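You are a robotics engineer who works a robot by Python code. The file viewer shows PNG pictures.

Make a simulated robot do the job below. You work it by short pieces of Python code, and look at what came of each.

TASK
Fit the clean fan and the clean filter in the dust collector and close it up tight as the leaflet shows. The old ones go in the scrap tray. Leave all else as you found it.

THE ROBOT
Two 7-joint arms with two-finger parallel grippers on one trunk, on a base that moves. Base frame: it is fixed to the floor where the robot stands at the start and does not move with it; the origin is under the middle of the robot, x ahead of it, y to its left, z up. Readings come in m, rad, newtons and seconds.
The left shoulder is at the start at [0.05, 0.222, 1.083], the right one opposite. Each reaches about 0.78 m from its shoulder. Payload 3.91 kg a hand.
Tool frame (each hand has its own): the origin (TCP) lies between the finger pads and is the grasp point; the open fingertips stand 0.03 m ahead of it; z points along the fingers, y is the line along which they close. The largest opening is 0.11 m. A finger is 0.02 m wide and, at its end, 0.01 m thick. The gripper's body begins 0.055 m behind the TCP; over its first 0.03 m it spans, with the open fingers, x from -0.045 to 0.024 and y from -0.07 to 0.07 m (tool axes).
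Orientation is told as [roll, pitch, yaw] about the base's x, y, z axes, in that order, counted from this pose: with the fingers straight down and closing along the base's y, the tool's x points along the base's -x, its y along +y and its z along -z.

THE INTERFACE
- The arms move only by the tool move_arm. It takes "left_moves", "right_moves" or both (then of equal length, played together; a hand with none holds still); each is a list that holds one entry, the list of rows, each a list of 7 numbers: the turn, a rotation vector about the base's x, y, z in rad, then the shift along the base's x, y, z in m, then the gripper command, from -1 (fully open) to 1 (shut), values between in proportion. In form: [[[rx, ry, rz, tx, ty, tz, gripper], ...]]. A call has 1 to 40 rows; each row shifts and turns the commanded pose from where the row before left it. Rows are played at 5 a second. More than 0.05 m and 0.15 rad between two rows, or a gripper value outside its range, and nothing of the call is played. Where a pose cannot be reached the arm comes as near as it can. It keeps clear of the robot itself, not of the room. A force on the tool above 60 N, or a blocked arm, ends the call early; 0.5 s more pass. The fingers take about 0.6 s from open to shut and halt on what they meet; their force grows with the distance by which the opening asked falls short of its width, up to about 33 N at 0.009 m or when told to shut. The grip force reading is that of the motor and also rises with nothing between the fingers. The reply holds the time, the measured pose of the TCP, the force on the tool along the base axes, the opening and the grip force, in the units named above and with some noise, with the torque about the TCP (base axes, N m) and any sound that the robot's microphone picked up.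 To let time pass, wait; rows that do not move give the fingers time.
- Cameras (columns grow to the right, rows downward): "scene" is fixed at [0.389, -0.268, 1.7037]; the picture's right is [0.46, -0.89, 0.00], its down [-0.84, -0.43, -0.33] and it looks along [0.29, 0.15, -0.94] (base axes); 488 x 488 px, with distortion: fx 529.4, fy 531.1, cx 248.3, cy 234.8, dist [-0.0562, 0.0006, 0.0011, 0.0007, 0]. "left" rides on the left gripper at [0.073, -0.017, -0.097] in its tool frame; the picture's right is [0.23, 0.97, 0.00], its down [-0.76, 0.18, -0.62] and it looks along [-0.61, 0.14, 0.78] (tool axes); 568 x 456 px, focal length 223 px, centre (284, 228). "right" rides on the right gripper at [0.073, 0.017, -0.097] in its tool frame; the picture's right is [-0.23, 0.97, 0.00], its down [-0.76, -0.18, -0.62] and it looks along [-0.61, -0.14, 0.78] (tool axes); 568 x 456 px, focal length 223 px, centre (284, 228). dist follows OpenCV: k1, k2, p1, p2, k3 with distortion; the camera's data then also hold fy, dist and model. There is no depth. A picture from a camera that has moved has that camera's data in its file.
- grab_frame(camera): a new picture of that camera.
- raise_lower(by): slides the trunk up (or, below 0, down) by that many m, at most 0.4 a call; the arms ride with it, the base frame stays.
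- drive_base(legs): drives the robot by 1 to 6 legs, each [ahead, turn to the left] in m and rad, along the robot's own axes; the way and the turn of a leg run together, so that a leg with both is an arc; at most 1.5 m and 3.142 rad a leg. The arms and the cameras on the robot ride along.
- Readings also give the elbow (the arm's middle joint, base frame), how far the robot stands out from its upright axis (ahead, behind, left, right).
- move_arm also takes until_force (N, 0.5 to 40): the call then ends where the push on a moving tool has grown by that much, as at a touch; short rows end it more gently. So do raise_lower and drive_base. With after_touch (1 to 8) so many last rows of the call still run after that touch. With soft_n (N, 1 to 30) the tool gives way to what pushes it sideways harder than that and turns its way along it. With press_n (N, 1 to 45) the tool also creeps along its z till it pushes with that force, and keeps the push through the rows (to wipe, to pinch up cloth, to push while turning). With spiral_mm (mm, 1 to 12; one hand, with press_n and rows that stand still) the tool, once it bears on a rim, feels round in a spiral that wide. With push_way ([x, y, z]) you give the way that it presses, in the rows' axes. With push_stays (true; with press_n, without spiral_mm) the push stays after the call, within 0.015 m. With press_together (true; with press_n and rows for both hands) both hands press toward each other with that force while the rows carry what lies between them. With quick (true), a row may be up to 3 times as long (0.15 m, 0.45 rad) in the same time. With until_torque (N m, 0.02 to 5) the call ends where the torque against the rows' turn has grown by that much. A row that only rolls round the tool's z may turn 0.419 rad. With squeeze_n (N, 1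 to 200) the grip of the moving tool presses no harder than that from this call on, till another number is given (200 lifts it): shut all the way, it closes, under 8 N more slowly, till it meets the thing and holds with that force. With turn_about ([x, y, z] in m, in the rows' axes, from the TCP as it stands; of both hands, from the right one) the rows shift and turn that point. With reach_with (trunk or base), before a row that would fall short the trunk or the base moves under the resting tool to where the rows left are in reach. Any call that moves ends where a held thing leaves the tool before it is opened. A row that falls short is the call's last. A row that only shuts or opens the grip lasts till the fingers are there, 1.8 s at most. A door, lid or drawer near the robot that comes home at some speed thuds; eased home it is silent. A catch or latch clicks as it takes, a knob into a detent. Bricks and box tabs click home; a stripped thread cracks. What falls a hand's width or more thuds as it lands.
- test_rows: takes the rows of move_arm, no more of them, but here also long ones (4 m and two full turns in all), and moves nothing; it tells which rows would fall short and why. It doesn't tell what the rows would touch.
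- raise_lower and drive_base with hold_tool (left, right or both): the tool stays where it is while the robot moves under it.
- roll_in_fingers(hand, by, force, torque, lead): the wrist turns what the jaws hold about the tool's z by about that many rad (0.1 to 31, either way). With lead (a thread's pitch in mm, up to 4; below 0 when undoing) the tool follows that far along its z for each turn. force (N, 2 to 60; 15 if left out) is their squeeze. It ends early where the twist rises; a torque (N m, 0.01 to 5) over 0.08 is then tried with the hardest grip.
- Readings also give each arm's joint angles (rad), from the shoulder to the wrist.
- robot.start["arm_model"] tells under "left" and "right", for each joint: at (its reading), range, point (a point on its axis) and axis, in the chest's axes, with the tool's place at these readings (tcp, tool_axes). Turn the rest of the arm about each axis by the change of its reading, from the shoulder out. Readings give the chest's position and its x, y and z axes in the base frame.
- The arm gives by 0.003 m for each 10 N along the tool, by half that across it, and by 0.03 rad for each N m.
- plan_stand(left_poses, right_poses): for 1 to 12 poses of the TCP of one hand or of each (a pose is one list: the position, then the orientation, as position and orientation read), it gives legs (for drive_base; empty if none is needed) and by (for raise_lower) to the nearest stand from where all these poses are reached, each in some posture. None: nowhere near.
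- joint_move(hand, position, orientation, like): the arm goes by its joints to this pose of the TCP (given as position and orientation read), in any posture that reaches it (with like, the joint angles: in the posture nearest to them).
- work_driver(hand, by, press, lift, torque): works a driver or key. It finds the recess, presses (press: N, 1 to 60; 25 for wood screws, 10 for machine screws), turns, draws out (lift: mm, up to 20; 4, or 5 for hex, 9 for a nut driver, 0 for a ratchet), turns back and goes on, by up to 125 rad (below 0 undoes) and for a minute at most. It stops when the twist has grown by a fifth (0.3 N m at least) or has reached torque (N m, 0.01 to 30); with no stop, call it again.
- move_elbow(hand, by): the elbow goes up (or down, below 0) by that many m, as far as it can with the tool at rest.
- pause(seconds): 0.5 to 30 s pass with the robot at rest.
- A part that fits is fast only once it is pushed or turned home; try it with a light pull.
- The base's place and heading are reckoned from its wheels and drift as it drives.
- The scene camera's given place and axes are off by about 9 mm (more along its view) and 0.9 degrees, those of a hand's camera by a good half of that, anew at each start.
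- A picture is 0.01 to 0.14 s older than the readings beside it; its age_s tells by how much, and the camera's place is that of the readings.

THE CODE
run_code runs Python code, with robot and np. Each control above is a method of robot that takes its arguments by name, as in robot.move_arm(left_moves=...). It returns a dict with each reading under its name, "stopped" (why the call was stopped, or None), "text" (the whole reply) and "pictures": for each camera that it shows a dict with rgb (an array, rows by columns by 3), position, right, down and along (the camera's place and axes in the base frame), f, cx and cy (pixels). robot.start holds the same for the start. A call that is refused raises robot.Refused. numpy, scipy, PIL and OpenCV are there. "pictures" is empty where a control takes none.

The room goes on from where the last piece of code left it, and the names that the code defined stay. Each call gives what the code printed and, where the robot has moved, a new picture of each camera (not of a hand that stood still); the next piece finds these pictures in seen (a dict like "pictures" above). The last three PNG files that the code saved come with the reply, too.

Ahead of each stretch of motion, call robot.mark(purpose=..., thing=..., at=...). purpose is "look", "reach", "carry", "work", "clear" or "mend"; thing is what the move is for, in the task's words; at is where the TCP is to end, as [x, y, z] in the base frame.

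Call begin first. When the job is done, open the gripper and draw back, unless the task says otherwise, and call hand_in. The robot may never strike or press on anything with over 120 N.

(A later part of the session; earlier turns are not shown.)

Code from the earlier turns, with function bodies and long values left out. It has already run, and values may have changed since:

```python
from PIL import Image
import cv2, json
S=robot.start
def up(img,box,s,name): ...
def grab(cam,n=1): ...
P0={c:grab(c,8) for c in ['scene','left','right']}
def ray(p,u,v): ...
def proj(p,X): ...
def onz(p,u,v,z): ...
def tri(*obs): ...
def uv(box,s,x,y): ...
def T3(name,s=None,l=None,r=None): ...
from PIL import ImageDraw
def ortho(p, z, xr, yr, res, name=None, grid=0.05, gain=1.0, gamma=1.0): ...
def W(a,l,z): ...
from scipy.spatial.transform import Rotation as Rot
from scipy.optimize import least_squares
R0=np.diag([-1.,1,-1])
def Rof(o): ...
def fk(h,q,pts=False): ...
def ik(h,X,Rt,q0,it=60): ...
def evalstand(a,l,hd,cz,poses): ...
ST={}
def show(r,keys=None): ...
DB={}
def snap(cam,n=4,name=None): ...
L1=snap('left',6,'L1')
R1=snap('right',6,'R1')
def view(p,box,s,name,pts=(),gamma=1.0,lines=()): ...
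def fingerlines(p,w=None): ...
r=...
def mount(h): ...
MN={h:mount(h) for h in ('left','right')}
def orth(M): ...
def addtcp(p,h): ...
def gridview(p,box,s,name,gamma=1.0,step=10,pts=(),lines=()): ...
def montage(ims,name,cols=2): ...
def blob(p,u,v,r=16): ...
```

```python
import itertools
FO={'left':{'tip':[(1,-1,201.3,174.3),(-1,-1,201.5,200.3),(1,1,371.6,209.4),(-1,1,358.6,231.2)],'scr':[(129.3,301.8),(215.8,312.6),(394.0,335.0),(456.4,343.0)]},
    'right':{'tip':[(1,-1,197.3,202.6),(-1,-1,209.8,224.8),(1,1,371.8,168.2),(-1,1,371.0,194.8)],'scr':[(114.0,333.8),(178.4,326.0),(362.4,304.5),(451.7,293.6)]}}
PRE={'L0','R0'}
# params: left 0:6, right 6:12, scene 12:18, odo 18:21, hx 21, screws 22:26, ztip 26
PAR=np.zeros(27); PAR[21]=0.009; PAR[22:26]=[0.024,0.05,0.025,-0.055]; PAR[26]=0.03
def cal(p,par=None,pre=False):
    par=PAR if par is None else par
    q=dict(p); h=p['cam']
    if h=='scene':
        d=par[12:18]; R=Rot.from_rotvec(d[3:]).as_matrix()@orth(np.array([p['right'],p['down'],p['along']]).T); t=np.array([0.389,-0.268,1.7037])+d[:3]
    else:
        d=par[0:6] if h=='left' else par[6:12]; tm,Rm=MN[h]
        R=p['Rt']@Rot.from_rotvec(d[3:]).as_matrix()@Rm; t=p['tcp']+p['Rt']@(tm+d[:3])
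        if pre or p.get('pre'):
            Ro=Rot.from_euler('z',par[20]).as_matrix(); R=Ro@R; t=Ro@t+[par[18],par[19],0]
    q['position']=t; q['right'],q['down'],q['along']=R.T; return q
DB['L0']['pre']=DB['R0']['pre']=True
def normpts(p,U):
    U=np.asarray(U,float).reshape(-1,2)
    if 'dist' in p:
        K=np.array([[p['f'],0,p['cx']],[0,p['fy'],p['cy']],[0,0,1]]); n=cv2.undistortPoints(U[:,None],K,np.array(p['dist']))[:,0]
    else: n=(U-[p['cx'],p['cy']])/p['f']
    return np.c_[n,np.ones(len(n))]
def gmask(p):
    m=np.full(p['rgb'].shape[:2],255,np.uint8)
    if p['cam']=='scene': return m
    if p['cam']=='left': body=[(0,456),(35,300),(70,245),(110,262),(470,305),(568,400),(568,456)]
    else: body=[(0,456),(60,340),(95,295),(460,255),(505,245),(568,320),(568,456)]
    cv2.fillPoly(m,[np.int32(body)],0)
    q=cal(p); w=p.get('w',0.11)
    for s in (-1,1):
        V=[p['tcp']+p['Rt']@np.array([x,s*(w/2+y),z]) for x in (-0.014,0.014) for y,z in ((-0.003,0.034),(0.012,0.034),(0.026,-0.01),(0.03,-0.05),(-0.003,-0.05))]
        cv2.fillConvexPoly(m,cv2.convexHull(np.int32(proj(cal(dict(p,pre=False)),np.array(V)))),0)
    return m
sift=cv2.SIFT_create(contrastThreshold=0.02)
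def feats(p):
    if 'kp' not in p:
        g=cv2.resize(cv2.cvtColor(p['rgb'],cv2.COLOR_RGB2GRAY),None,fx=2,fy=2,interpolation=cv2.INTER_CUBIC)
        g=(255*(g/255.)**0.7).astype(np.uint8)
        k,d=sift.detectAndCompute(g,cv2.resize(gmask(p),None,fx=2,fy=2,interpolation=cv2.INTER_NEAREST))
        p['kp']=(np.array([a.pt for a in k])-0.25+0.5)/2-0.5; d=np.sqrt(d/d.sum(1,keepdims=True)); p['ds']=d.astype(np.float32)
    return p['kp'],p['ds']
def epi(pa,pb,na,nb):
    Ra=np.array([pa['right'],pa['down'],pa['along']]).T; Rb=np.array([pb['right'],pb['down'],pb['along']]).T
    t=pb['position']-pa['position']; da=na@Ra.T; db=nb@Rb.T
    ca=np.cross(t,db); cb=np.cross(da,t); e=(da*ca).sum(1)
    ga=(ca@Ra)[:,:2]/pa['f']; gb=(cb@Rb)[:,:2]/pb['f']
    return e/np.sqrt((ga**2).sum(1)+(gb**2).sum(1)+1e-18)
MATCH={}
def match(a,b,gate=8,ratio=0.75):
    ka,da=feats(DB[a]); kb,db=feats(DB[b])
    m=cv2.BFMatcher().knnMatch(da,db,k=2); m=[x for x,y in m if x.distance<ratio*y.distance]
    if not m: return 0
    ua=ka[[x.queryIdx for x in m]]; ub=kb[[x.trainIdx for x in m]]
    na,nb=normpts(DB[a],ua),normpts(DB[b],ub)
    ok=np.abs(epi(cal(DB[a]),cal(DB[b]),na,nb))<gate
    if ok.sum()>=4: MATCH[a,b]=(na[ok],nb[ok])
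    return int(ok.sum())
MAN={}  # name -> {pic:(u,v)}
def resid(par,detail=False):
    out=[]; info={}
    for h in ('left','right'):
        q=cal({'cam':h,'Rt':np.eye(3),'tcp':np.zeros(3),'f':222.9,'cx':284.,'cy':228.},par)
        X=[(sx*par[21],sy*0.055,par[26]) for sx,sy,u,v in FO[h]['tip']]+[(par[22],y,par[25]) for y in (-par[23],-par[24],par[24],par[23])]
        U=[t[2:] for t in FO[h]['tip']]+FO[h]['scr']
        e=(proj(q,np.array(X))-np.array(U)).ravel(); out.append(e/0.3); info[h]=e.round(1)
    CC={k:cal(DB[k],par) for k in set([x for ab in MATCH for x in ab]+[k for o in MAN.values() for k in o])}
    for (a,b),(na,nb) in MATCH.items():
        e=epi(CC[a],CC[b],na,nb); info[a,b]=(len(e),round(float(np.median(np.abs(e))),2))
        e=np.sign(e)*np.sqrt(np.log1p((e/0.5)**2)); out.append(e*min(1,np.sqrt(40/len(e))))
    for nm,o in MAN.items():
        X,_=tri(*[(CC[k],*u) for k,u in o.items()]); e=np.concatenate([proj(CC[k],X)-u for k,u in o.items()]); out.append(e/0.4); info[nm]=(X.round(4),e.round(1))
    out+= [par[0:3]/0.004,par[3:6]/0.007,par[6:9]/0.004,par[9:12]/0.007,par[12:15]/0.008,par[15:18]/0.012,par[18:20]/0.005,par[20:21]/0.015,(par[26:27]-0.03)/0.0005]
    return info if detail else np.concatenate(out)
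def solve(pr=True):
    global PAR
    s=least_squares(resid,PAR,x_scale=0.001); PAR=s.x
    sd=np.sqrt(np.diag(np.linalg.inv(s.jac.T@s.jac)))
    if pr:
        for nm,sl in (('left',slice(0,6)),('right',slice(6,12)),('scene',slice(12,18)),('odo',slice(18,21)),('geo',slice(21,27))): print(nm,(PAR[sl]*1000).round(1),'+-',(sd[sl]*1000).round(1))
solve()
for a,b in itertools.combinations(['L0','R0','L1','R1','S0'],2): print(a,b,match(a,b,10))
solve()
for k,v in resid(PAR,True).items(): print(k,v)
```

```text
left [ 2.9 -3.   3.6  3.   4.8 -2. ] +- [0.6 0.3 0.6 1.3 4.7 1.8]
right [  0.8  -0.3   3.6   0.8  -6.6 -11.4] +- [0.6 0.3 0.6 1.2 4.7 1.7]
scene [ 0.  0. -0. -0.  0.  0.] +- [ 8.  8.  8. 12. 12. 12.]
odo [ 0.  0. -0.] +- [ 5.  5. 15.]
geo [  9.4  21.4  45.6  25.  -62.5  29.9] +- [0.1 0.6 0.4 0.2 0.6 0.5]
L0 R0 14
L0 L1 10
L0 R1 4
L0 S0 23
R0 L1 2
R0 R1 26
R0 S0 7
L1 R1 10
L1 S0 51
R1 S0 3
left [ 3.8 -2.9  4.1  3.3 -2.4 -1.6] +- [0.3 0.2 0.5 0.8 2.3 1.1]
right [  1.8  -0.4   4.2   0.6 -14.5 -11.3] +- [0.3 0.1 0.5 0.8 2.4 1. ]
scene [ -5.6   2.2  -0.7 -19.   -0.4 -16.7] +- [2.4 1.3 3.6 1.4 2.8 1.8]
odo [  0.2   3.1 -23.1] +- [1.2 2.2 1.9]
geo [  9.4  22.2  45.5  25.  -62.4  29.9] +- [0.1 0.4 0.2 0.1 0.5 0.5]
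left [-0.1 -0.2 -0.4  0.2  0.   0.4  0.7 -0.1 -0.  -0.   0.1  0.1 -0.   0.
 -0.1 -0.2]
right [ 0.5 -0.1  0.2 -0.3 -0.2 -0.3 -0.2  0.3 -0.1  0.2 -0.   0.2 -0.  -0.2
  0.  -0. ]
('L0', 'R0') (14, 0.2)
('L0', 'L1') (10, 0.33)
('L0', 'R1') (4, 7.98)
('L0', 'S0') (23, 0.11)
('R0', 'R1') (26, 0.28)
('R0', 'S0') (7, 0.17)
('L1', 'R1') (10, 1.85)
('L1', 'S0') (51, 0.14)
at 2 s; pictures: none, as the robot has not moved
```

```python
def bright(p,u,v,r=2):
    g=p['rgb'].astype(float).mean(2); u0,v0=int(round(u)),int(round(v))
    w=g[v0-r:v0+r+1,u0-r:u0+r+1]; j,i=np.unravel_index(w.argmax(),w.shape); u0+=i-r; v0+=j-r
    w=g[v0-r:v0+r+1,u0-r:u0+r+1]; w=np.clip(w-(np.median(w)*0.7+0.3*w.max()),0,None); J,I=np.mgrid[-r:r+1,-r:r+1]
    return (round(u0+(w*I).sum()/w.sum(),2),round(v0+(w*J).sum()/w.sum(),2))
MAN['FR']={'S0':bright(DB['S0'],285.3,293.3),'L0':bright(DB['L0'],93,213.6),'R0':bright(DB['R0'],293,282),'L1':bright(L1,245,158.5)}
MAN['FL']={'S0':bright(DB['S0'],223.5,221),'L0':bright(DB['L0'],191,256),'L1':bright(L1,359,182),'R1':bright(R1,523.5,188)}
print(MAN)
solve()
I=resid(PAR,True); print(I['FR'],I['FL'])
d=I['FL'][0]-I['FR'][0]; print(np.linalg.norm(d),np.degrees(np.arctan2(d[1],d[0]))-90)
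th=np.arctan2(d[1],d[0])-np.pi/2; A=np.array([np.cos(th),np.sin(th),0]); L=np.array([-np.sin(th),np.cos(th),0]); C=(I['FL'][0]+I['FR'][0])/2-0.055*A; C[2]=0
def WW(v): v=np.asarray(v,float); return C+v[...,0:1]*A+v[...,1:2]*L+v[...,2:3]*np.array([0,0,1.])
def loc(X): X=np.asarray(X)-C; return np.stack([X@A,X@L,X[...,2]],-1)
def orthoC(p,z,ar,lr,res,name=None,grid=0.02,gamma=1.0,marks=(),circ=(),plane='al'):
    p=cal(p); xs=np.arange(ar[1],ar[0],-res); ys=np.arange(lr[1],lr[0],-res); X,Y=np.meshgrid(xs,ys,indexing='ij'); Z=np.full_like(X,z)
    V={'al':(X,Y,Z),'zl':(Z,Y,X),'za':(Y,Z,X)}[plane]
    Wd=WW(np.stack(V,-1)); q=proj(p,Wd).astype(np.float32); q[((Wd-p['position'])@p['along'])<=0.005]=-10
    o=cv2.remap(p['rgb'],q[...,0],q[...,1],cv2.INTER_CUBIC); o=(255*(o/255.)**gamma).astype(np.uint8)
    im=Image.fromarray(o); d=ImageDraw.Draw(im,'RGBA')
    if grid:
        for x in np.arange(np.ceil(ar[0]/grid)*grid,ar[1],grid):
            r=(ar[1]-x)/res; d.line([(0,r),(im.width,r)],fill=(0,255,0,70)); d.text((2,r),'%.0f'%(x*1000),fill=(0,255,0,255))
        for y in np.arange(np.ceil(lr[0]/grid)*grid,lr[1],grid):
            c=(lr[1]-y)/res; d.line([(c,0),(c,im.height)],fill=(0,255,0,70)); d.text((c+2,2),'%.0f'%(y*1000),fill=(0,255,0,255))
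    for a,l in marks:
        r=(ar[1]-a)/res;c=(lr[1]-l)/res; d.line([(c-8,r),(c+8,r)],fill=(255,0,0,255)); d.line([(c,r-8),(c,r+8)],fill=(255,0,0,255))
    for a,l,rad in circ:
        r=(ar[1]-a)/res;c=(lr[1]-l)/res; k=rad/res; d.ellipse([c-k,r-k,c+k,r+k],outline=(255,255,0,200))
    if name: im.save(name)
    return im
print(C,th)
montage([orthoC(DB[k],z,(-0.1,0.09),(-0.12,0.12),0.0003) for z in (0.878,0.91) for k in ('S0','L1')],'a.png')
montage([orthoC(DB[k],z,(0.78,0.93),(-0.12,0.12),0.0003,plane='zl') for z in (-0.064,) for k in ('L0','R0','R1')],'b.png')
```

```text
{'FR': {'S0': (np.float64(285.34), np.float64(293.3)), 'L0': (np.float64(92.93), np.float64(213.54)), 'R0': (np.float64(292.99), np.float64(282.02)), 'L1': (np.float64(244.97), np.float64(158.43))}, 'FL': {'S0': (np.float64(223.52), np.float64(221.0)), 'L0': (np.float64(191.09), np.float64(256.0)), 'L1': (np.float64(358.96), np.float64(182.33)), 'R1': (np.float64(523.31), np.float64(188.04))}}
left [ 3.9 -2.9  4.2  3.3 -3.  -1.8] +- [0.3 0.2 0.5 0.8 2.2 1.1]
right [  1.9  -0.4   4.3   0.3 -15.9 -10.6] +- [0.3 0.1 0.5 0.7 2.1 1. ]
scene [ -6.6   2.8  -0.5 -19.4  -1.  -16.8] +- [2.1 1.1 2.9 1.2 2.4 1.6]
odo [ -0.3   3.7 -23. ] +- [0.8 1.3 1.6]
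geo [  9.4  22.3  45.4  25.  -62.4  29.9] +- [0.1 0.3 0.2 0.1 0.5 0.5]
(array([ 0.5771, -0.2498,  0.8896]), array([ 0. ,  0.2,  0.4,  0.2, -0.3,  0.2,  0.2, -0.2])) (array([ 0.6408, -0.1078,  0.8891]), array([-0.2,  0.1,  0.3, -0.1, -0.3, -0.3,  0.1,  0.7]))
0.15563399371602596 -24.160601201369474
[ 0.5587679  -0.15628873  0.        ] -0.42168204022519484
at 2 s; pictures: a.png, b.png
```

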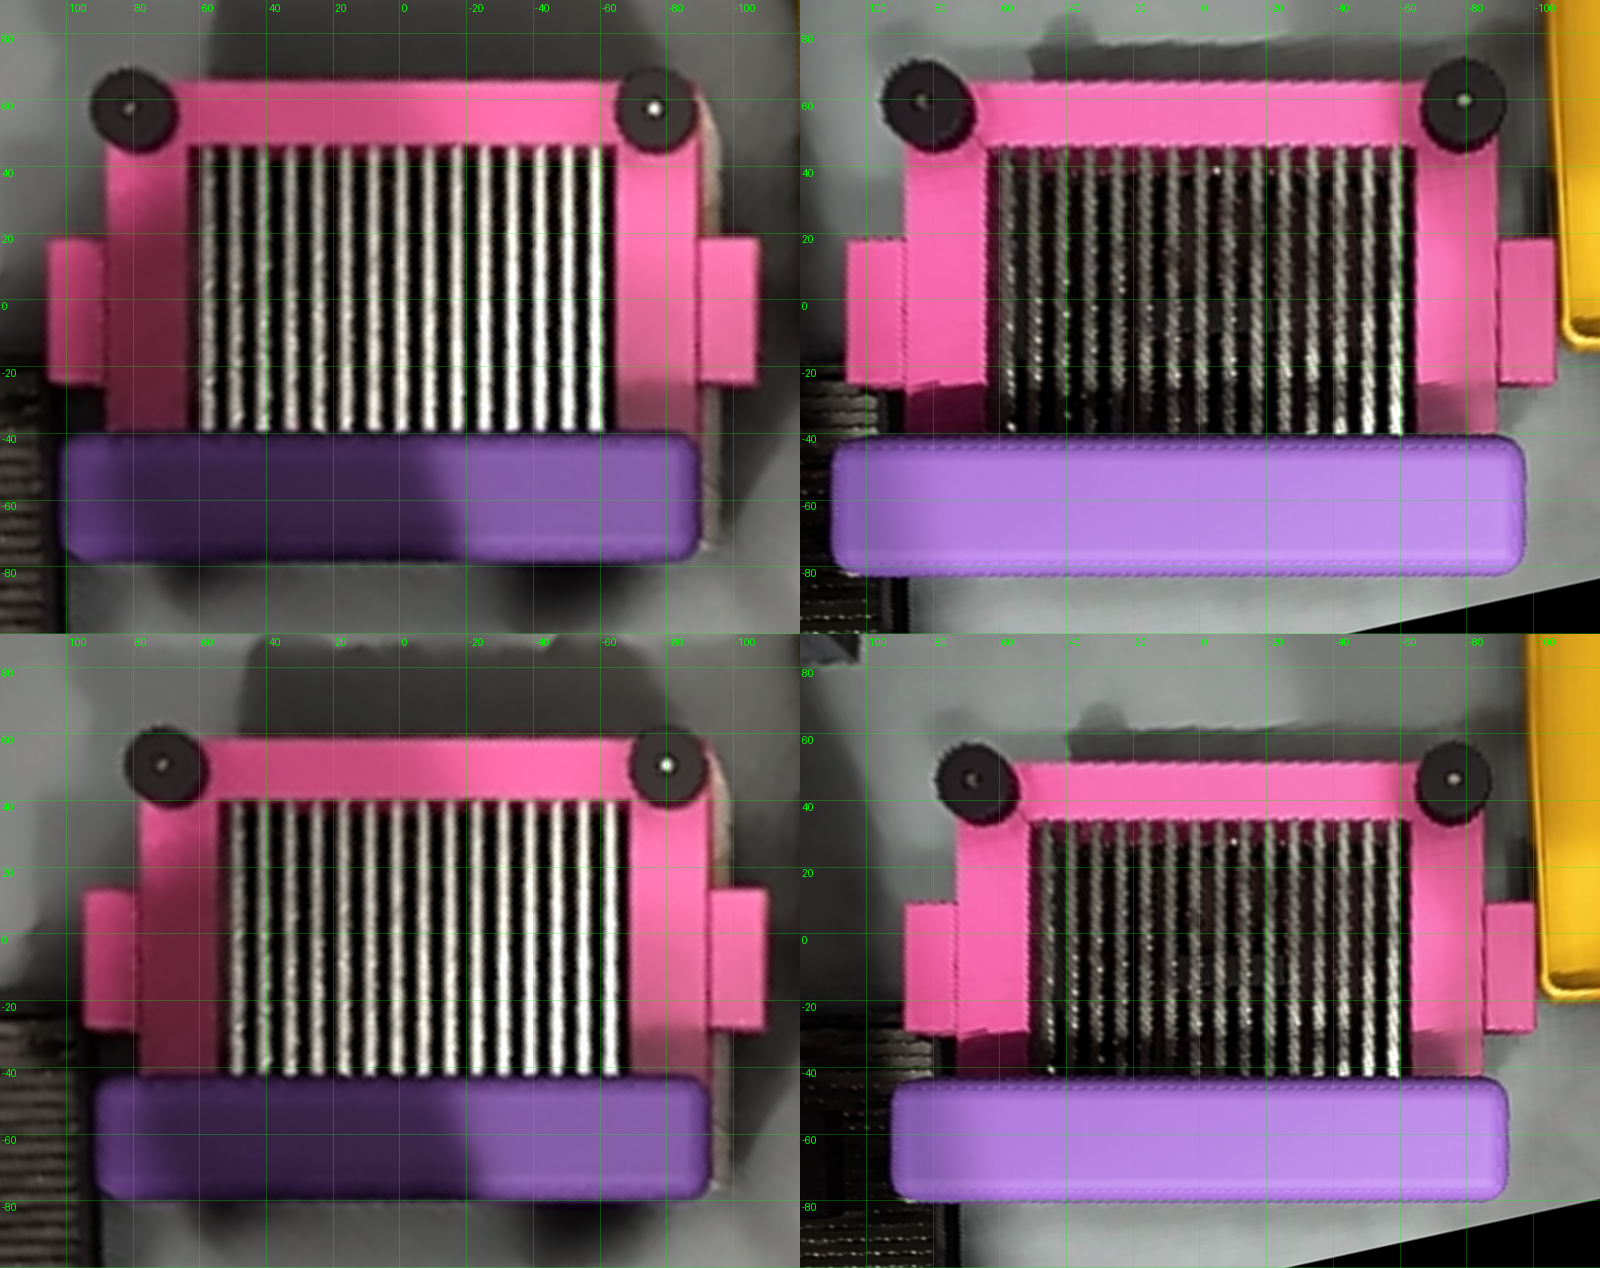

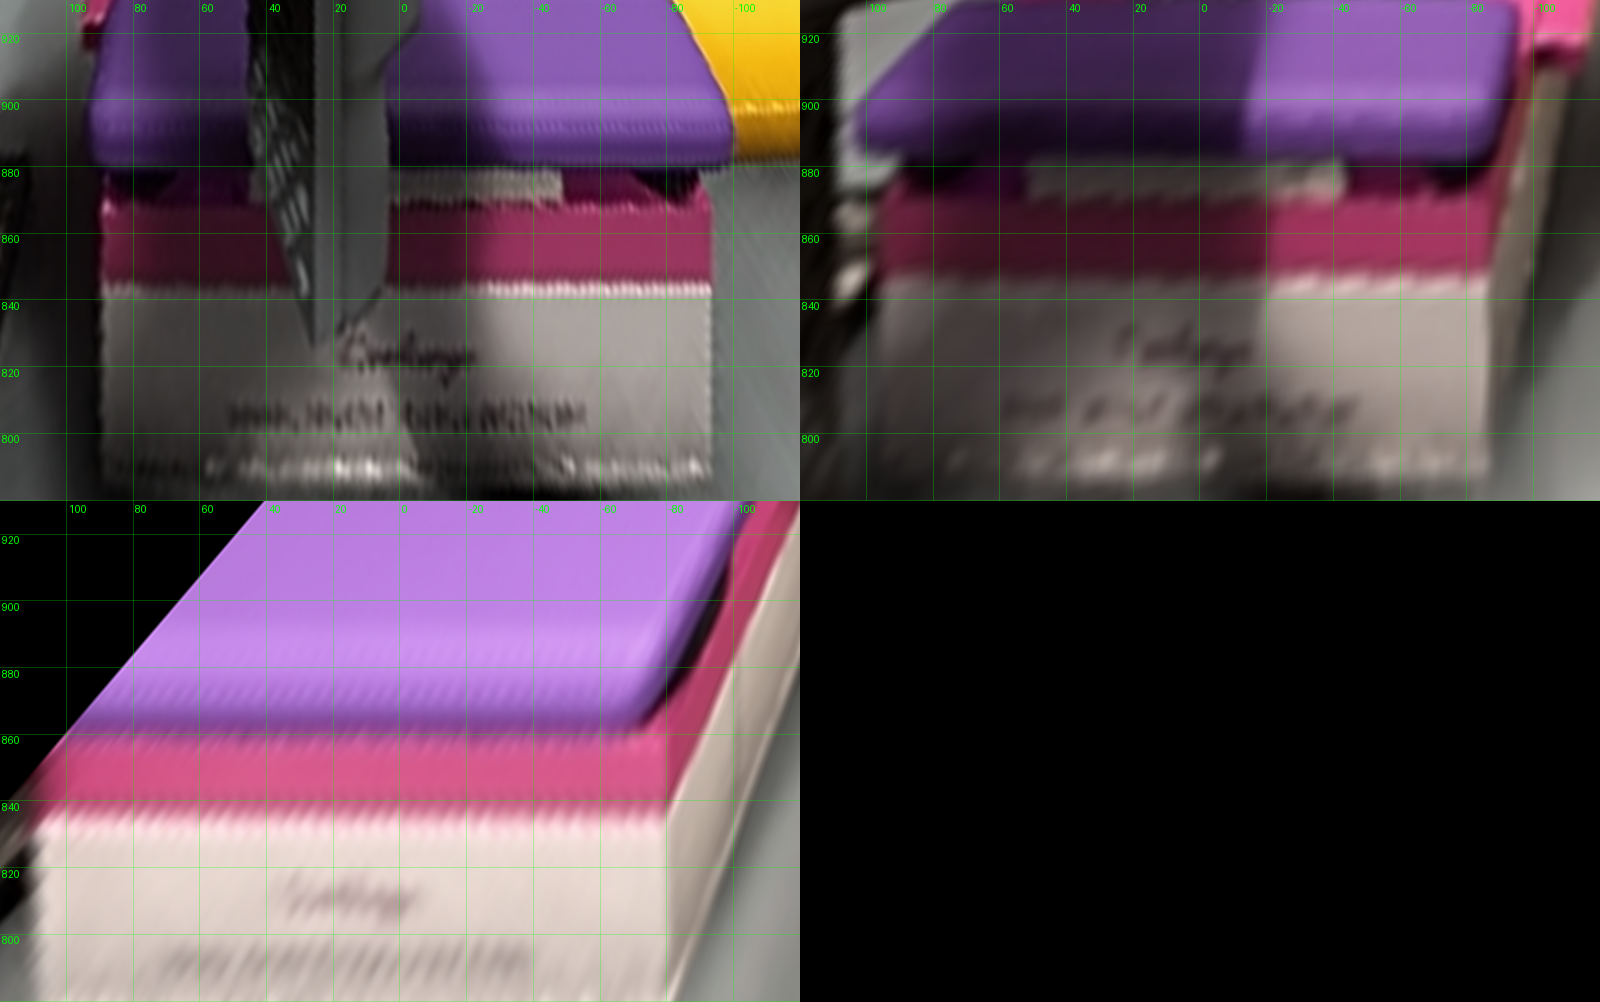

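```python
C=C-0.003*A
orthoC(DB['S0'],0.80,(-0.22,0.32),(-0.5,0.32),0.0006,'a.png',0.05,gamma=0.8)
print('robot',loc([0.1858,-0.0404,0]))
def pose(a,l,z,psi=0,tilt=None):
    R=Rot.from_euler('z',th+np.radians(psi)).as_matrix()@R0
    if tilt is not None: R=Rot.from_rotvec(np.radians(tilt[0])*A+np.radians(tilt[1])*L).as_matrix()@R
    return WW([a,l,z]),R
def chk(nm,h,P,seed=(1.6,0.5,-1.6,1.8,-1.5,1.5,-1.2)):
    Rb=np.array(ST['chest axes']).T; B=np.array(ST['chest position'])
    q,e,mg=ik(h,Rb.T@(P[0]-B),Rb.T@P[1],seed); print('%-12s %-5s err %.3f margin %.2f j%d'%(nm,h,e,mg.min(),mg.argmin()+1),q.round(2)); return q
chk('rest','left',pose(-0.058,0,0.918,90))
chk('rest down','left',pose(0.08,0.19,0.84,90)); chk('rest down','left',pose(0.12,0.2,0.84,0))
for a,l in ((0,0),(0.155,0),(0.155,-0.02),(-0.075,-0.235)):
    chk('earL','left',pose(a,l+0.102,0.86,90,(-20,0))); chk('earR','right',pose(a,l-0.102,0.86,-90,(20,0)))
for psi in (0,-45,-90): chk('nutFR','right',pose(0.058,-0.078,0.91,psi)); chk('nutFL','left',pose(0.058,0.078,0.91,-psi))
chk('mid','right',pose(0,0,0.85,0)); chk('mid','left',pose(0,0,0.85,0)); chk('mid','left',pose(0,0,0.85,90)); chk('mid','right',pose(0,0,0.85,-90))
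chk('tray','right',pose(0.18,-0.18,0.85,0)); chk('tray','right',pose(0.18,-0.18,0.85,-90))
```

```text
robot [-0.38472934 -0.04691708  0.        ]
rest         left  err 0.000 margin 0.41 j4 [ 1.74  0.47 -1.64  2.1  -1.44  1.5   0.06]
rest down    left  err 0.000 margin 0.58 j6 [ 1.53  0.88 -1.69  1.7  -1.62  1.43 -0.73]
rest down    left  err 0.000 margin 0.57 j6 [ 1.52  0.8  -1.67  1.5  -1.59  1.43 -2.43]
earL         left  err 0.000 margin 0.45 j4 [ 1.43  1.   -1.56  2.06 -1.52  1.21 -0.53]
earR         right err 0.000 margin 0.54 j4 [ 1.46  0.66 -1.59  1.98 -1.59  1.19 -0.28]
earL         left  err 0.000 margin 0.70 j6 [ 1.46  0.64 -1.53  1.31 -1.37  1.3  -0.93]
earR         right err 0.000 margin 0.73 j6 [ 1.46  0.38 -1.54  1.21 -1.41  1.28 -0.79]
earL         left  err 0.000 margin 0.71 j6 [ 1.46  0.6  -1.53  1.3  -1.38  1.3  -0.89]
earR         right err 0.000 margin 0.72 j6 [ 1.46  0.43 -1.54  1.23 -1.41  1.28 -0.82]
earL         left  err 0.000 margin 0.54 j4 [ 1.48  0.22 -1.64  1.97 -1.76  1.18  0.21]
earR         right err 0.000 margin 0.30 j4 [ 1.4   1.53 -1.57  2.22 -1.39  1.23 -0.95]
nutFR        right err 0.000 margin 0.48 j6 [ 1.68  0.31 -1.65  1.58 -1.47  1.53 -1.89]
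nutFL        left  err 0.000 margin 0.46 j6 [ 1.67  0.63 -1.64  1.77 -1.49  1.54 -2.  ]
nutFR        right err 0.000 margin 0.49 j6 [ 1.69  0.31 -1.66  1.58 -1.46  1.51 -1.1 ]
nutFL        left  err 0.000 margin 0.48 j6 [ 1.69  0.63 -1.66  1.77 -1.48  1.53 -1.21]
nutFR        right err 0.000 margin 0.50 j6 [ 1.69  0.31 -1.67  1.58 -1.46  1.51 -0.32]
nutFL        left  err 0.000 margin 0.48 j6 [ 1.69  0.63 -1.67  1.77 -1.48  1.53 -0.43]
mid          right err 0.000 margin 0.50 j2 [ 1.57  0.1  -1.71  1.61 -1.58  1.43 -1.64]
mid          left  err 0.000 margin 0.57 j6 [ 1.57  0.44 -1.71  1.88 -1.61  1.44 -1.69]
mid          left  err 0.000 margin 0.57 j6 [ 1.57  0.44 -1.72  1.88 -1.61  1.43 -0.12]
mid          right err 0.000 margin 0.50 j2 [ 1.57  0.1  -1.71  1.61 -1.58  1.43 -0.07]
tray         right err 0.000 margin 0.54 j6 [ 1.53  0.33 -1.66  1.05 -1.55  1.47 -2.43]
tray         right err 0.000 margin 0.55 j6 [ 1.54  0.33 -1.67  1.05 -1.54  1.46 -0.86]
at 2 s; pictures: a.png
```

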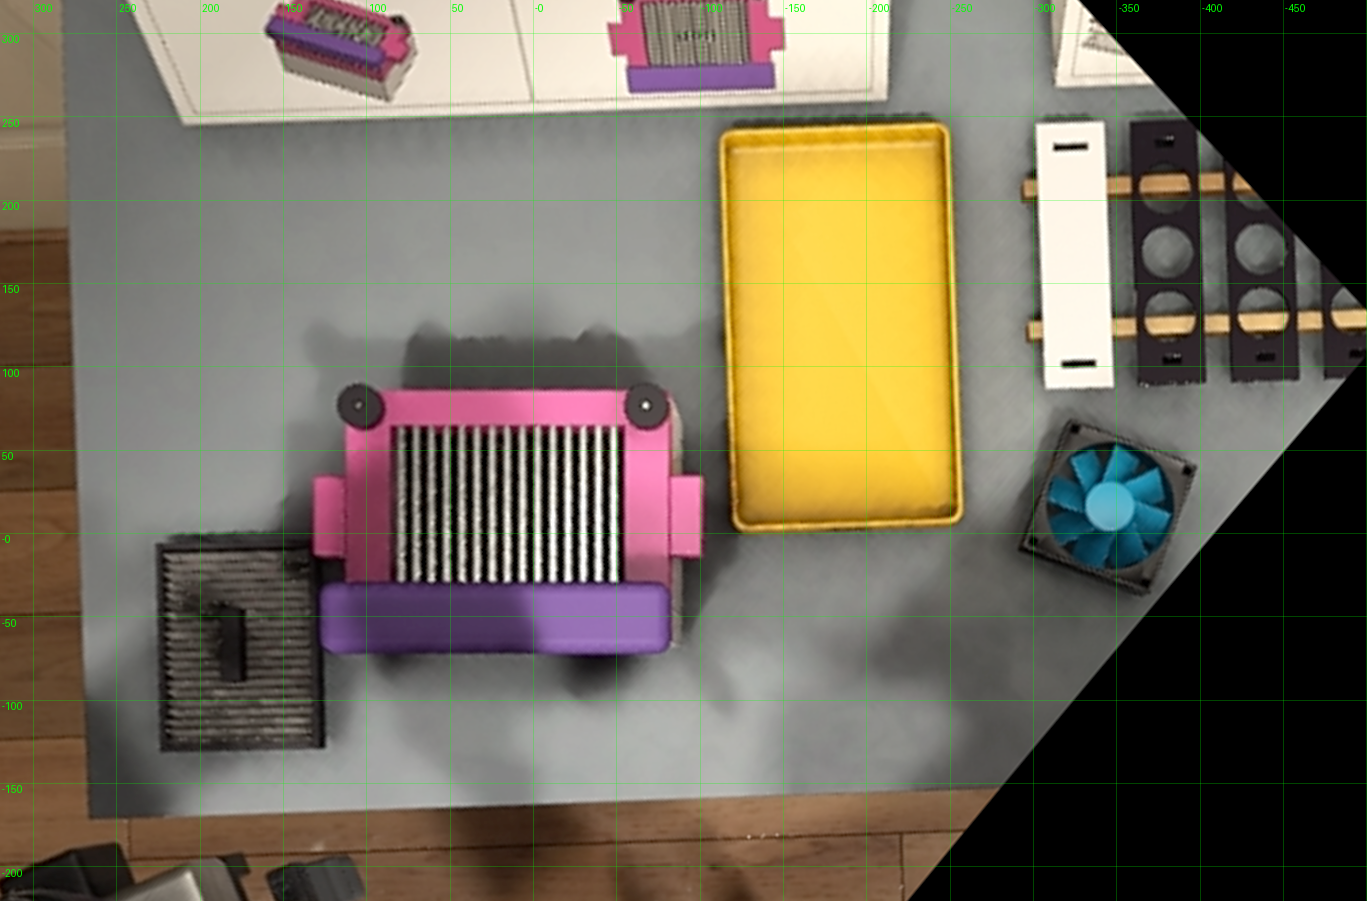

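```python
from scipy.spatial.transform import Slerp
GR={'left':-1.0,'right':-1.0}
def gw(w): return float(np.clip(1-w/0.055,-1,1))
def cur(h):
    p=addtcp(dict(robot.grab_frame(camera=h)['pictures'][h]),h); return p['tcp'],p['Rt']
def where(h):
    X,R=cur(h); e=Rot.from_matrix(Rot.from_euler('z',-th).as_matrix()@R@R0.T).as_euler('xyz',degrees=True)
    return np.r_[loc(X).round(4),e.round(2)]
def dense(P0_,wps,v,w,blend):
    Ps=[P0_]+list(wps); X=[];Q=[];T=[0]
    for (x0,r0),(x1,r1) in zip(Ps[:-1],Ps[1:]):
        rv=Rot.from_matrix(r1@r0.T).as_rotvec(); T.append(T[-1]+max(np.linalg.norm(x1-x0)/v,np.linalg.norm(rv)/w,1e-3))
    sl=Slerp(T,Rot.from_matrix([p[1] for p in Ps])); XP=np.array([p[0] for p in Ps])
    lin=lambda t:np.array([np.interp(t,T,XP[:,i]) for i in range(3)])
    def f(t):
        x=lin(t)
        for k in range(1,len(Ps)-1):
            b=min(blend/v,(T[k]-T[k-1])/2,(T[k+1]-T[k])/2)
            if b>0 and abs(t-T[k])<b:
                s=(t-T[k]+b)/(2*b); x=(1-s)**2*lin(T[k]-b)+2*s*(1-s)*XP[k]+s*s*lin(T[k]+b)
        return x,sl(min(max(t,0),T[-1])).as_matrix()
    return f,T[-1]
def ease(n,k=2):
    wts=np.ones(n)
    for i in range(min(k,n//2)): wts[i]=wts[-1-i]=(i+1)/(k+1)
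    return np.r_[0,np.cumsum(wts)]/wts.sum(),wts.sum()
def mkrows(plans,v=0.04,w=0.13,blend=0.03,n=None,start=None):
    F={h:dense(start[h] if start and h in start else cur(h),pl['wp'],v,w,blend) for h,pl in plans.items()}
    Tm=max(t for f,t in F.values())
    if n is None:
        n=1
        while ease(n)[1]<Tm-1e-9: n+=1
    s=ease(n)[0]; out={}
    for h,pl in plans.items():
        f,T=F[h]; Ps=[f(x*T) for x in s]; g0=GR[h]; g1=pl.get('g',g0); ga,gb=pl.get('gs',(0,0.7)); rows=[]
        for i in range(n):
            rv=Rot.from_matrix(Ps[i+1][1]@Ps[i][1].T).as_rotvec(); u=np.clip((s[i+1]-ga)/max(gb-ga,1e-6),0,1)
            rows.append([float(x) for x in np.r_[rv,Ps[i+1][0]-Ps[i][0],g0+(g1-g0)*u]])
        out[h]=rows
    return out
def brief(r):
    ST.update({k:v for k,v in r.items() if k not in('pictures','text')})
    known=('time','left_','right_','trunk','robot x','stands','chest')
    extra=[l for l in r['text'].split('\n') if not l.startswith(known) or 'mean' in l]
    print('t',r.get('time'),'stopped',r.get('stopped'),'|',' | '.join(extra))
    for h in r.get('_h',('left','right')):
        F=np.array(r[h+'_contact_force']); print(' ',h,where(h),'F(a,l,z)',np.round([F@A,F@L,F[2]],1),'T',r[h+'_ft_torque'],'w',r[h+'_width'],'gf',r[h+'_gripper_force'])
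def play(rows,**kw):
    r=robot.move_arm(**{h+'_moves':[x] for h,x in rows.items()},**kw)
    for h,x in rows.items(): GR[h]=x[-1][6]
    r['_h']=tuple(rows); brief(r); return r
def go(h,wp,g=None,gs=(0,0.7),v=0.04,w=0.13,blend=0.03,n=None,test=True,tail=(),**kw):
    pl={'wp':wp,'gs':gs}
    if g is not None: pl['g']=g
    rows=mkrows({h:pl},v,w,blend,n); rows[h]+=list(tail)
    return play(rows,**kw)
def snap(cam,n=4,name=None):
    ps=[robot.grab_frame(camera=cam)['pictures'][cam] for i in range(n)]
    p=dict(ps[-1]); p['rgb']=np.clip(np.mean([q['rgb'] for q in ps],0),0,255).round().astype(np.uint8); p['cam']=cam
    if cam!='scene': addtcp(p,cam); p['w']=ST[cam+'_width']
    if name: DB[name]=p
    return p
def mark(purpose,thing,P): robot.mark(purpose=purpose,thing=thing,at=[float(x) for x in (P[0] if isinstance(P,tuple) else P)])
print(where('left'),where('right'))
P=pose(-0.058,0,0.985,90)
rows=mkrows({'left':{'wp':[P],'g':gw(0.06)}}); print(len(rows['left']),robot.test_rows(left_moves=[rows['left']])['text'])
mark('reach','purple hand rest',pose(-0.058,0,0.918,90))
r=play(rows)
L2=snap('left',5,'L2')
```

```text
[ 0.0184 -0.0327  1.0745 -0.04    0.06   -0.82  ] [-0.1058 -0.2433  1.0819  0.06   -0.     -0.76  ]
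15 every row is in reach
t 5.2 stopped None | left joints allow a turn about the tool's z of: [2.967, -3.84]
  left [-5.780e-02 -6.000e-04  9.835e-01 -2.100e-01  3.000e-02  9.032e+01] F(a,l,z) [-0.3  0.3 -0.6] T [0.02, 0.01, 0.0] w 0.06 gf 0.0
at 5 s; pictures: scene, left
```

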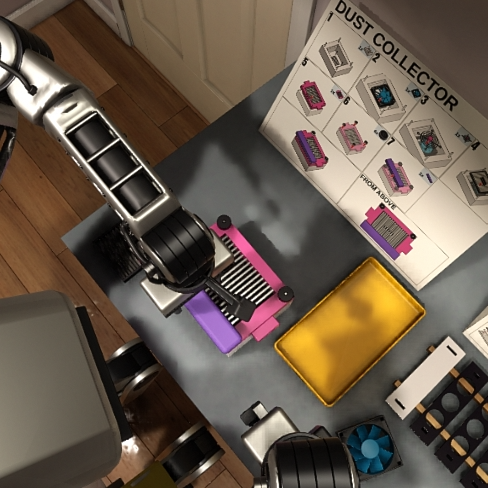

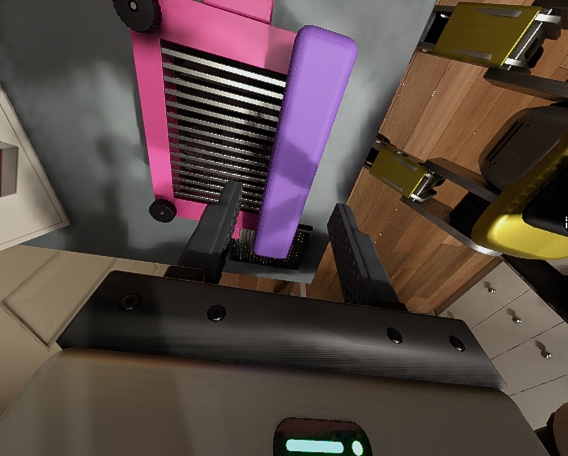

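```python
np.set_printoptions(suppress=True,linewidth=160)
def addman(nm,pic,r=2):
    X=tri(*[(cal(DB[k]),*u) for k,u in MAN[nm].items()])[0]; u=proj(cal(DB[pic]),X); b=bright(DB[pic],*u,r=r); print(nm,pic,u.round(1),b); MAN[nm][pic]=b
addman('FL','L2',3); 
montage([gridview(L2,(105,0,165,40),10,None,0.6,pts=[resid(PAR,True)['FR'][0]]),gridview(L2,(135,190,195,230),10,None,0.6,pts=[resid(PAR,True)['FL'][0]])],'b.png')
for k in ('L1','R1','S0','S1','L0'): print(k,match('L2',k,4))
montage([orthoC(DB[k],z,(-0.1,0.09),(-0.12,0.12),0.0003,gamma=0.8) for z in (0.878,0.908) for k in ('L1','L2')],'a.png')
```

```text
FL L2 [158.5 211. ] (np.float64(162.0), np.float64(212.31))
L1 10
R1 0
S0 3
S1 7
L0 1
at 5 s; pictures: b.png, a.png
```

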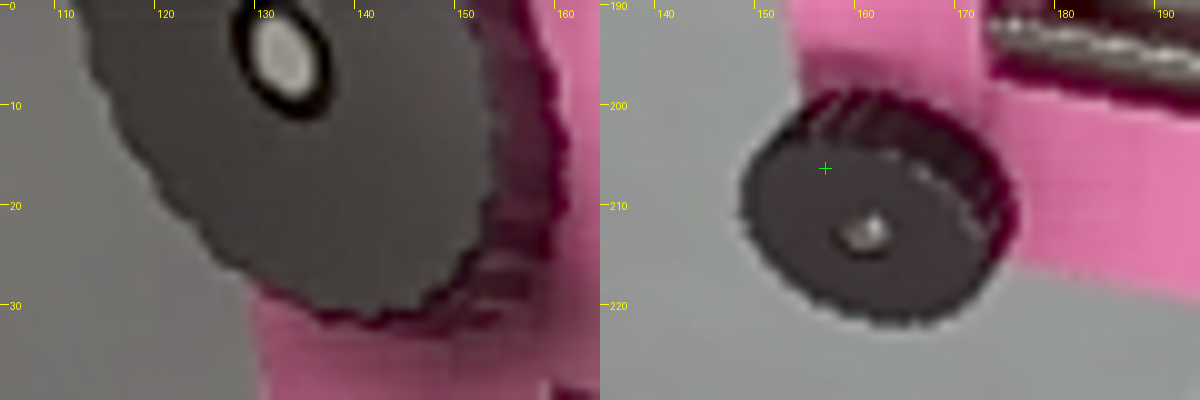

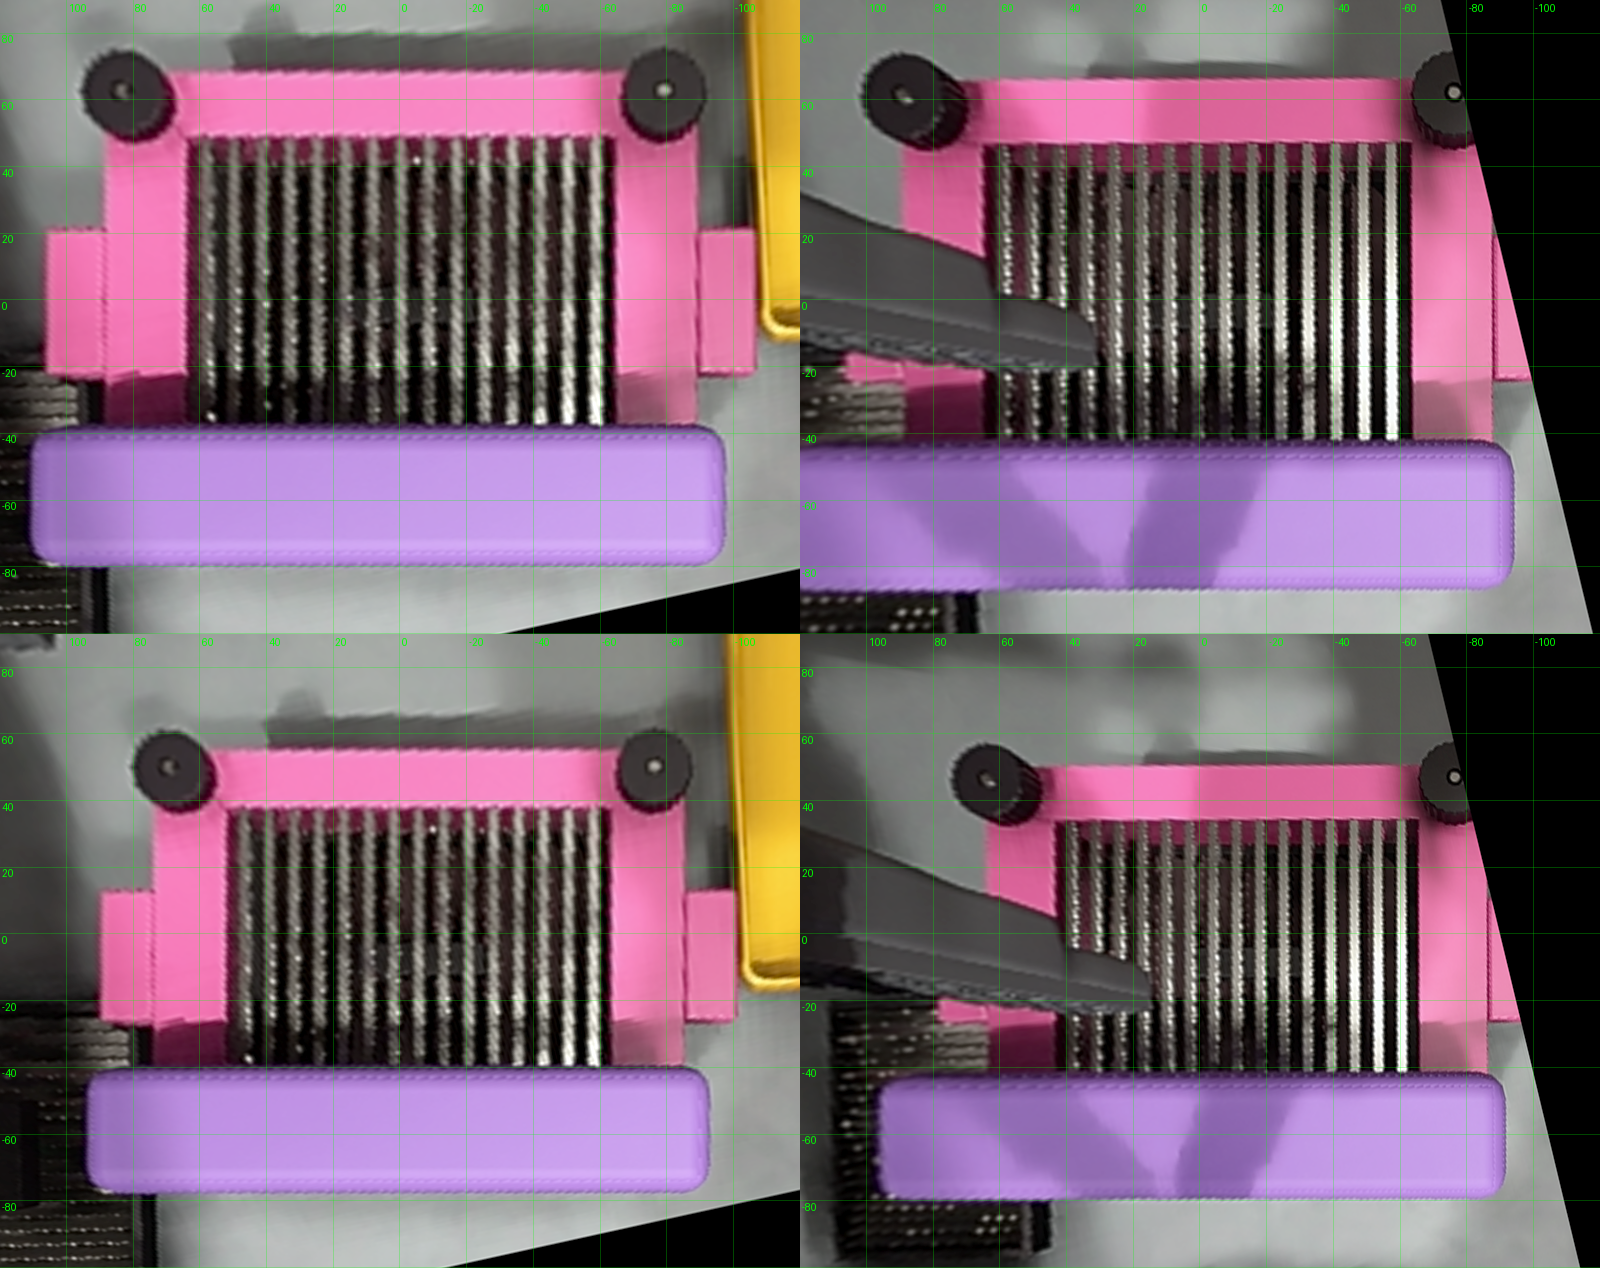

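```python
def o2u(pic,z,ar,lr,res,x,y): return tuple(proj(cal(DB[pic]),WW([ar[1]-y*res,lr[1]-x*res,z])))
f=lambda k,x,y:o2u(k,0.878,(-0.1,0.09),(-0.12,0.12),0.0003,x,y)
MAN['FR']['L2']=(133.2,5.0); MAN['FL']['L2']=(161.2,212.6)
MAN['gFL']={'L1':f('L1',189,137),'L2':f('L2',184,144)}
MAN['gFR']={'L1':f('L1',615,136),'L2':f('L2',612,143)}
MAN['eLn']={'L1':f('L1',46,376),'L2':f('L2',46,381)}
solve(); I=resid(PAR,True)
for k,v in I.items(): print(k,(loc(v[0]).round(4),v[1]) if k in MAN else v)
montage([orthoC(DB[k],z,(-0.1,0.09),(-0.12,0.12),0.0003,gamma=0.8) for z in (0.878,0.906) for k in ('L1','L2')],'a.png')
```

```text
left [ 3.2 -2.8  3.4  3.8  5.2 -1.2] +- [0.2 0.2 0.5 0.7 1.1 1.1]
right [  1.3  -0.5   3.6  -0.6  -9.7 -11.6] +- [0.2 0.1 0.5 0.7 1.5 1. ]
scene [ -0.4   3.7  -3.7 -18.9   7.2 -17. ] +- [1.6 1.  2.8 1.1 1.5 1.5]
odo [  1.5   4.4 -24.2] +- [0.7 1.  1.5]
geo [  9.4  21.9  45.3  24.9 -62.8  29.9] +- [0.1 0.3 0.2 0.1 0.5 0.5]
left [-0.   0.1 -0.4  0.5 -0.3  0.5  0.5  0.1 -0.  -0.1  0.1  0.  -0.   0.  -0.1 -0.1]
right [ 0.6 -0.2  0.2 -0.3 -0.4 -0.4 -0.3  0.2 -0.1  0.3  0.1  0.4  0.  -0.3 -0.1 -0.1]
('L0', 'R0') (14, 0.48)
('L0', 'L1') (10, 0.61)
('L0', 'R1') (4, 5.56)
('L0', 'S0') (23, 0.15)
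('R0', 'R1') (26, 0.48)
('R0', 'S0') (7, 0.13)
('L1', 'R1') (10, 1.69)
('L1', 'S0') (51, 0.16)
('L2', 'L1') (10, 1.19)
('L2', 'S1') (7, 1.12)
FR (array([ 0.0563, -0.0775,  0.8897]), array([ 0.2,  0.1,  0.3,  0.1, -0.2,  0.3,  0.5, -0.2,  0.6, -0.5]))
FL (array([0.0558, 0.0774, 0.8894]), array([-0.3,  0. ,  0.3, -0.1, -0.2, -0.6,  0.3,  0.6, -0.7, -0.4]))
gFL (array([0.0465, 0.0627, 0.8794]), array([ 0.1, -0.2, -0.3, -0.1]))
gFR (array([ 0.0474, -0.0645,  0.8781]), array([ 0. , -0. , -0.1, -0.1]))
eLn (array([-0.0238,  0.1089,  0.8734]), array([ 0. , -0.1, -0.1,  0. ]))
at 5 s; pictures: a.png
```

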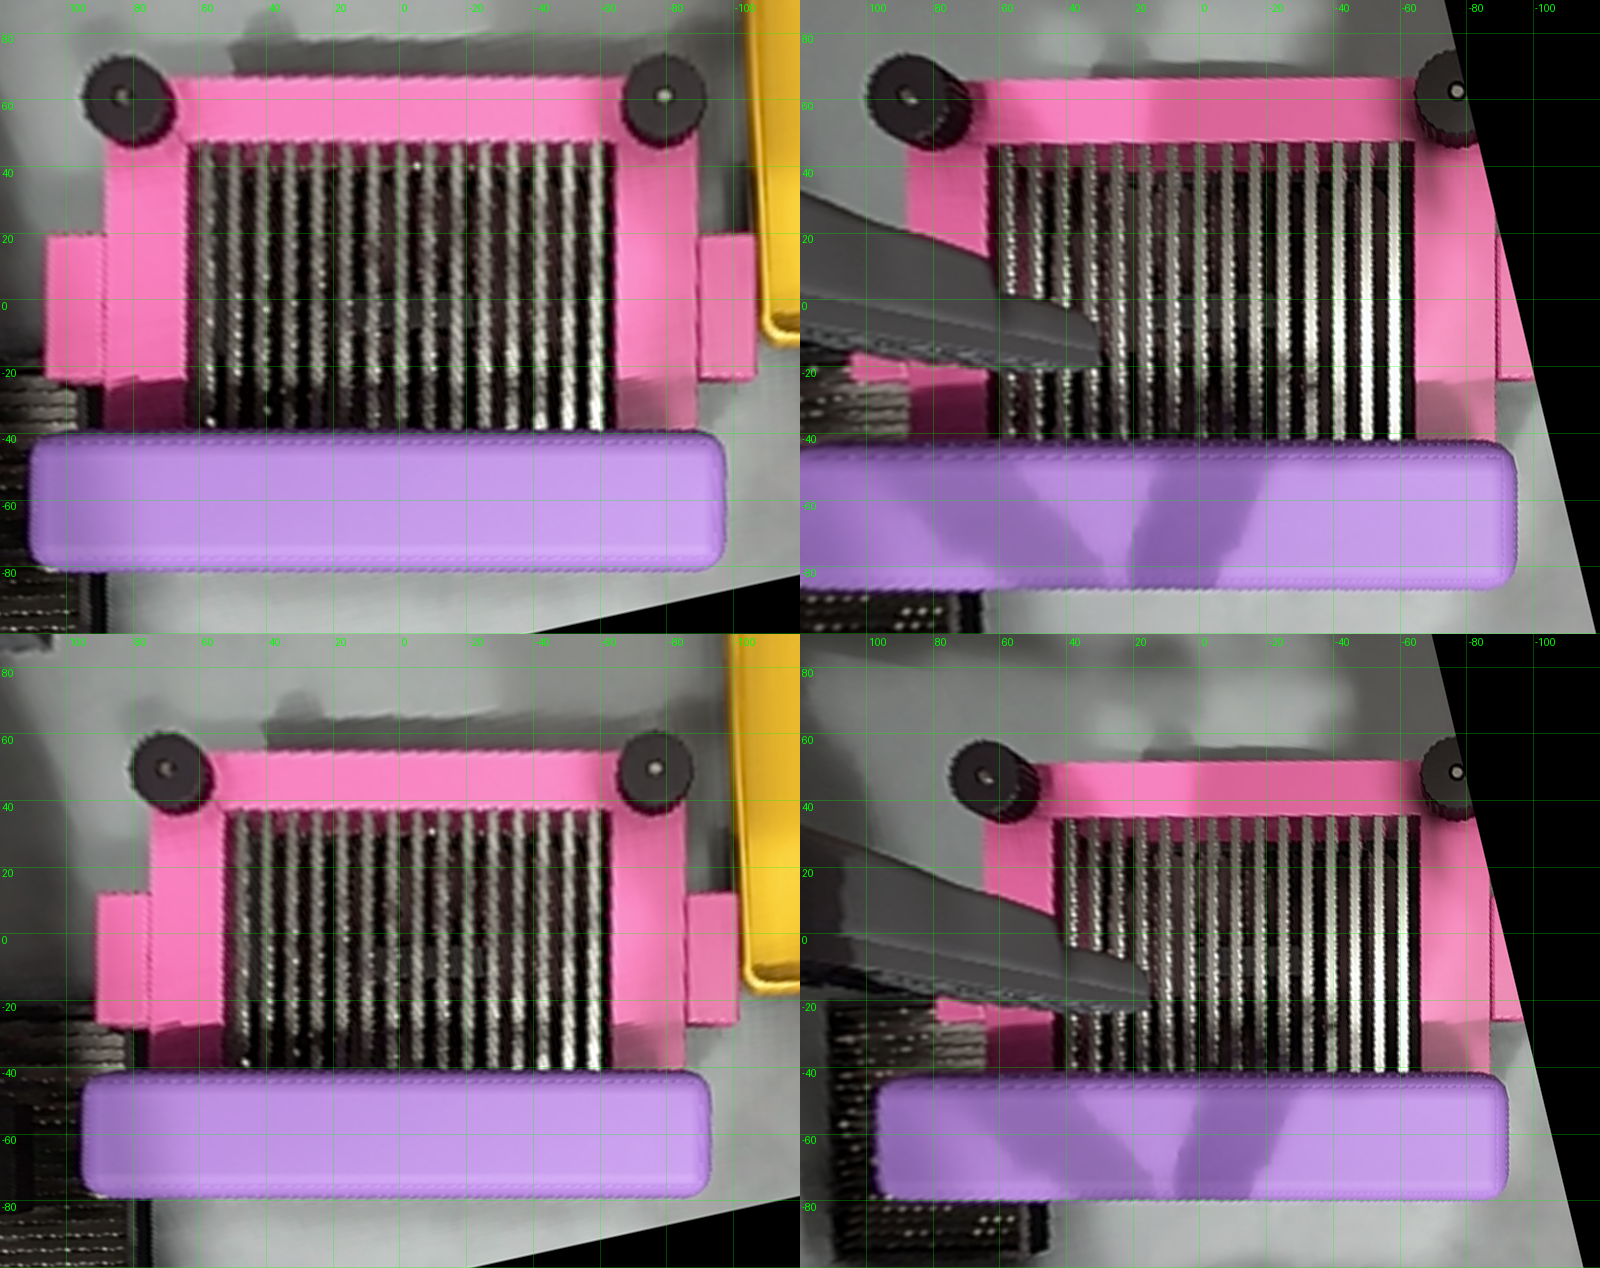

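```python
C=C-0.002*A
P=pose(-0.0587,0,0.919,90)
r=go('left',[P],g=gw(0.05),v=0.03)
L3=snap('left',4,'L3')
def grip(h,g,**kw): return play({h:[[0,0,0,0,0,0,float(g)]]},**kw)
r=grip('left',1.0,squeeze_n=25)
REST_GRIP=cur('left'); L4=snap('left',4,'L4')
```

```text
t 6.7 stopped None | left joints allow a turn about the tool's z of: [2.967, -3.665]
  left [-0.0605  0.0002  0.9175  0.12    0.04   89.71  ] F(a,l,z) [ 0.7 -0.8 -0.2] T [0.03, -0.04, 0.01] w 0.0505 gf 0.1
t 7.6 stopped None | left_mean force: [2.48, -1.39, 0.07] | right_mean force: [-0.1, 0.06, 0.06] | left joints allow a turn about the tool's z of: [2.967, -3.665]
  left [-0.0588  0.0002  0.9174  0.19   -0.15   89.93  ] F(a,l,z) [ 5.3 -1.  -0.2] T [0.12, 0.03, -0.05] w 0.0375 gf 22.0
at 8 s; pictures: scene, left
```

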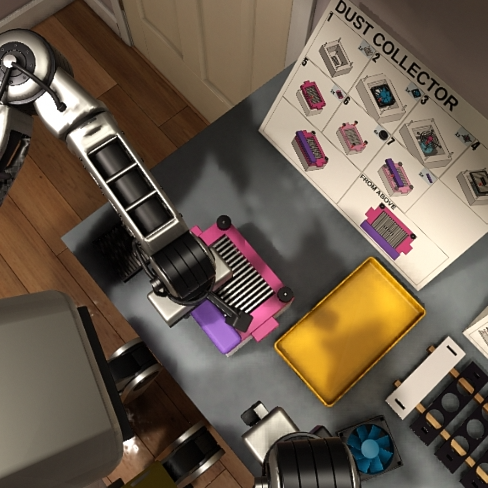

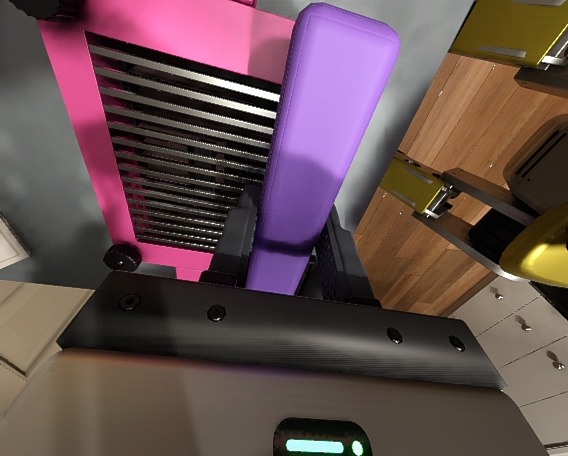

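```python
print(where('left'))
def rel(h,da=0,dl=0,dz=0,n=1,rv=(0,0,0),g=None):
    d=(da*A+dl*L+np.array([0,0,dz]))/n
    return [[float(x) for x in np.r_[np.array(rv)/n,d,GR[h] if g is None else g]] for i in range(n)]
mark('work','purple hand rest',pose(-0.0587,0,0.93,90))
r=play({'left':rel('left',dz=0.008,n=4)},until_force=18)
L5=snap('left',4,'L5'); R2=snap('right',4,'R2')
montage([view(R1,(370,60,568,220),4,None),view(R2,(370,60,568,220),4,None),view(L4,(0,0,420,300),2,None),view(L5,(0,0,420,300),2,None)],'a.png')
```

```text
[-0.0588  0.0002  0.9174  0.19   -0.15   89.93  ]
t 8.7 stopped None | left joints allow a turn about the tool's z of: [2.967, -3.665] | heard: pop
  left [-0.0598  0.0011  0.9287  0.17   -0.11   89.88  ] F(a,l,z) [-0.3  0.2 -0.3] T [0.02, -0.02, 0.02] w 0.0375 gf 22.6
at 9 s; pictures: scene, left, a.png
```

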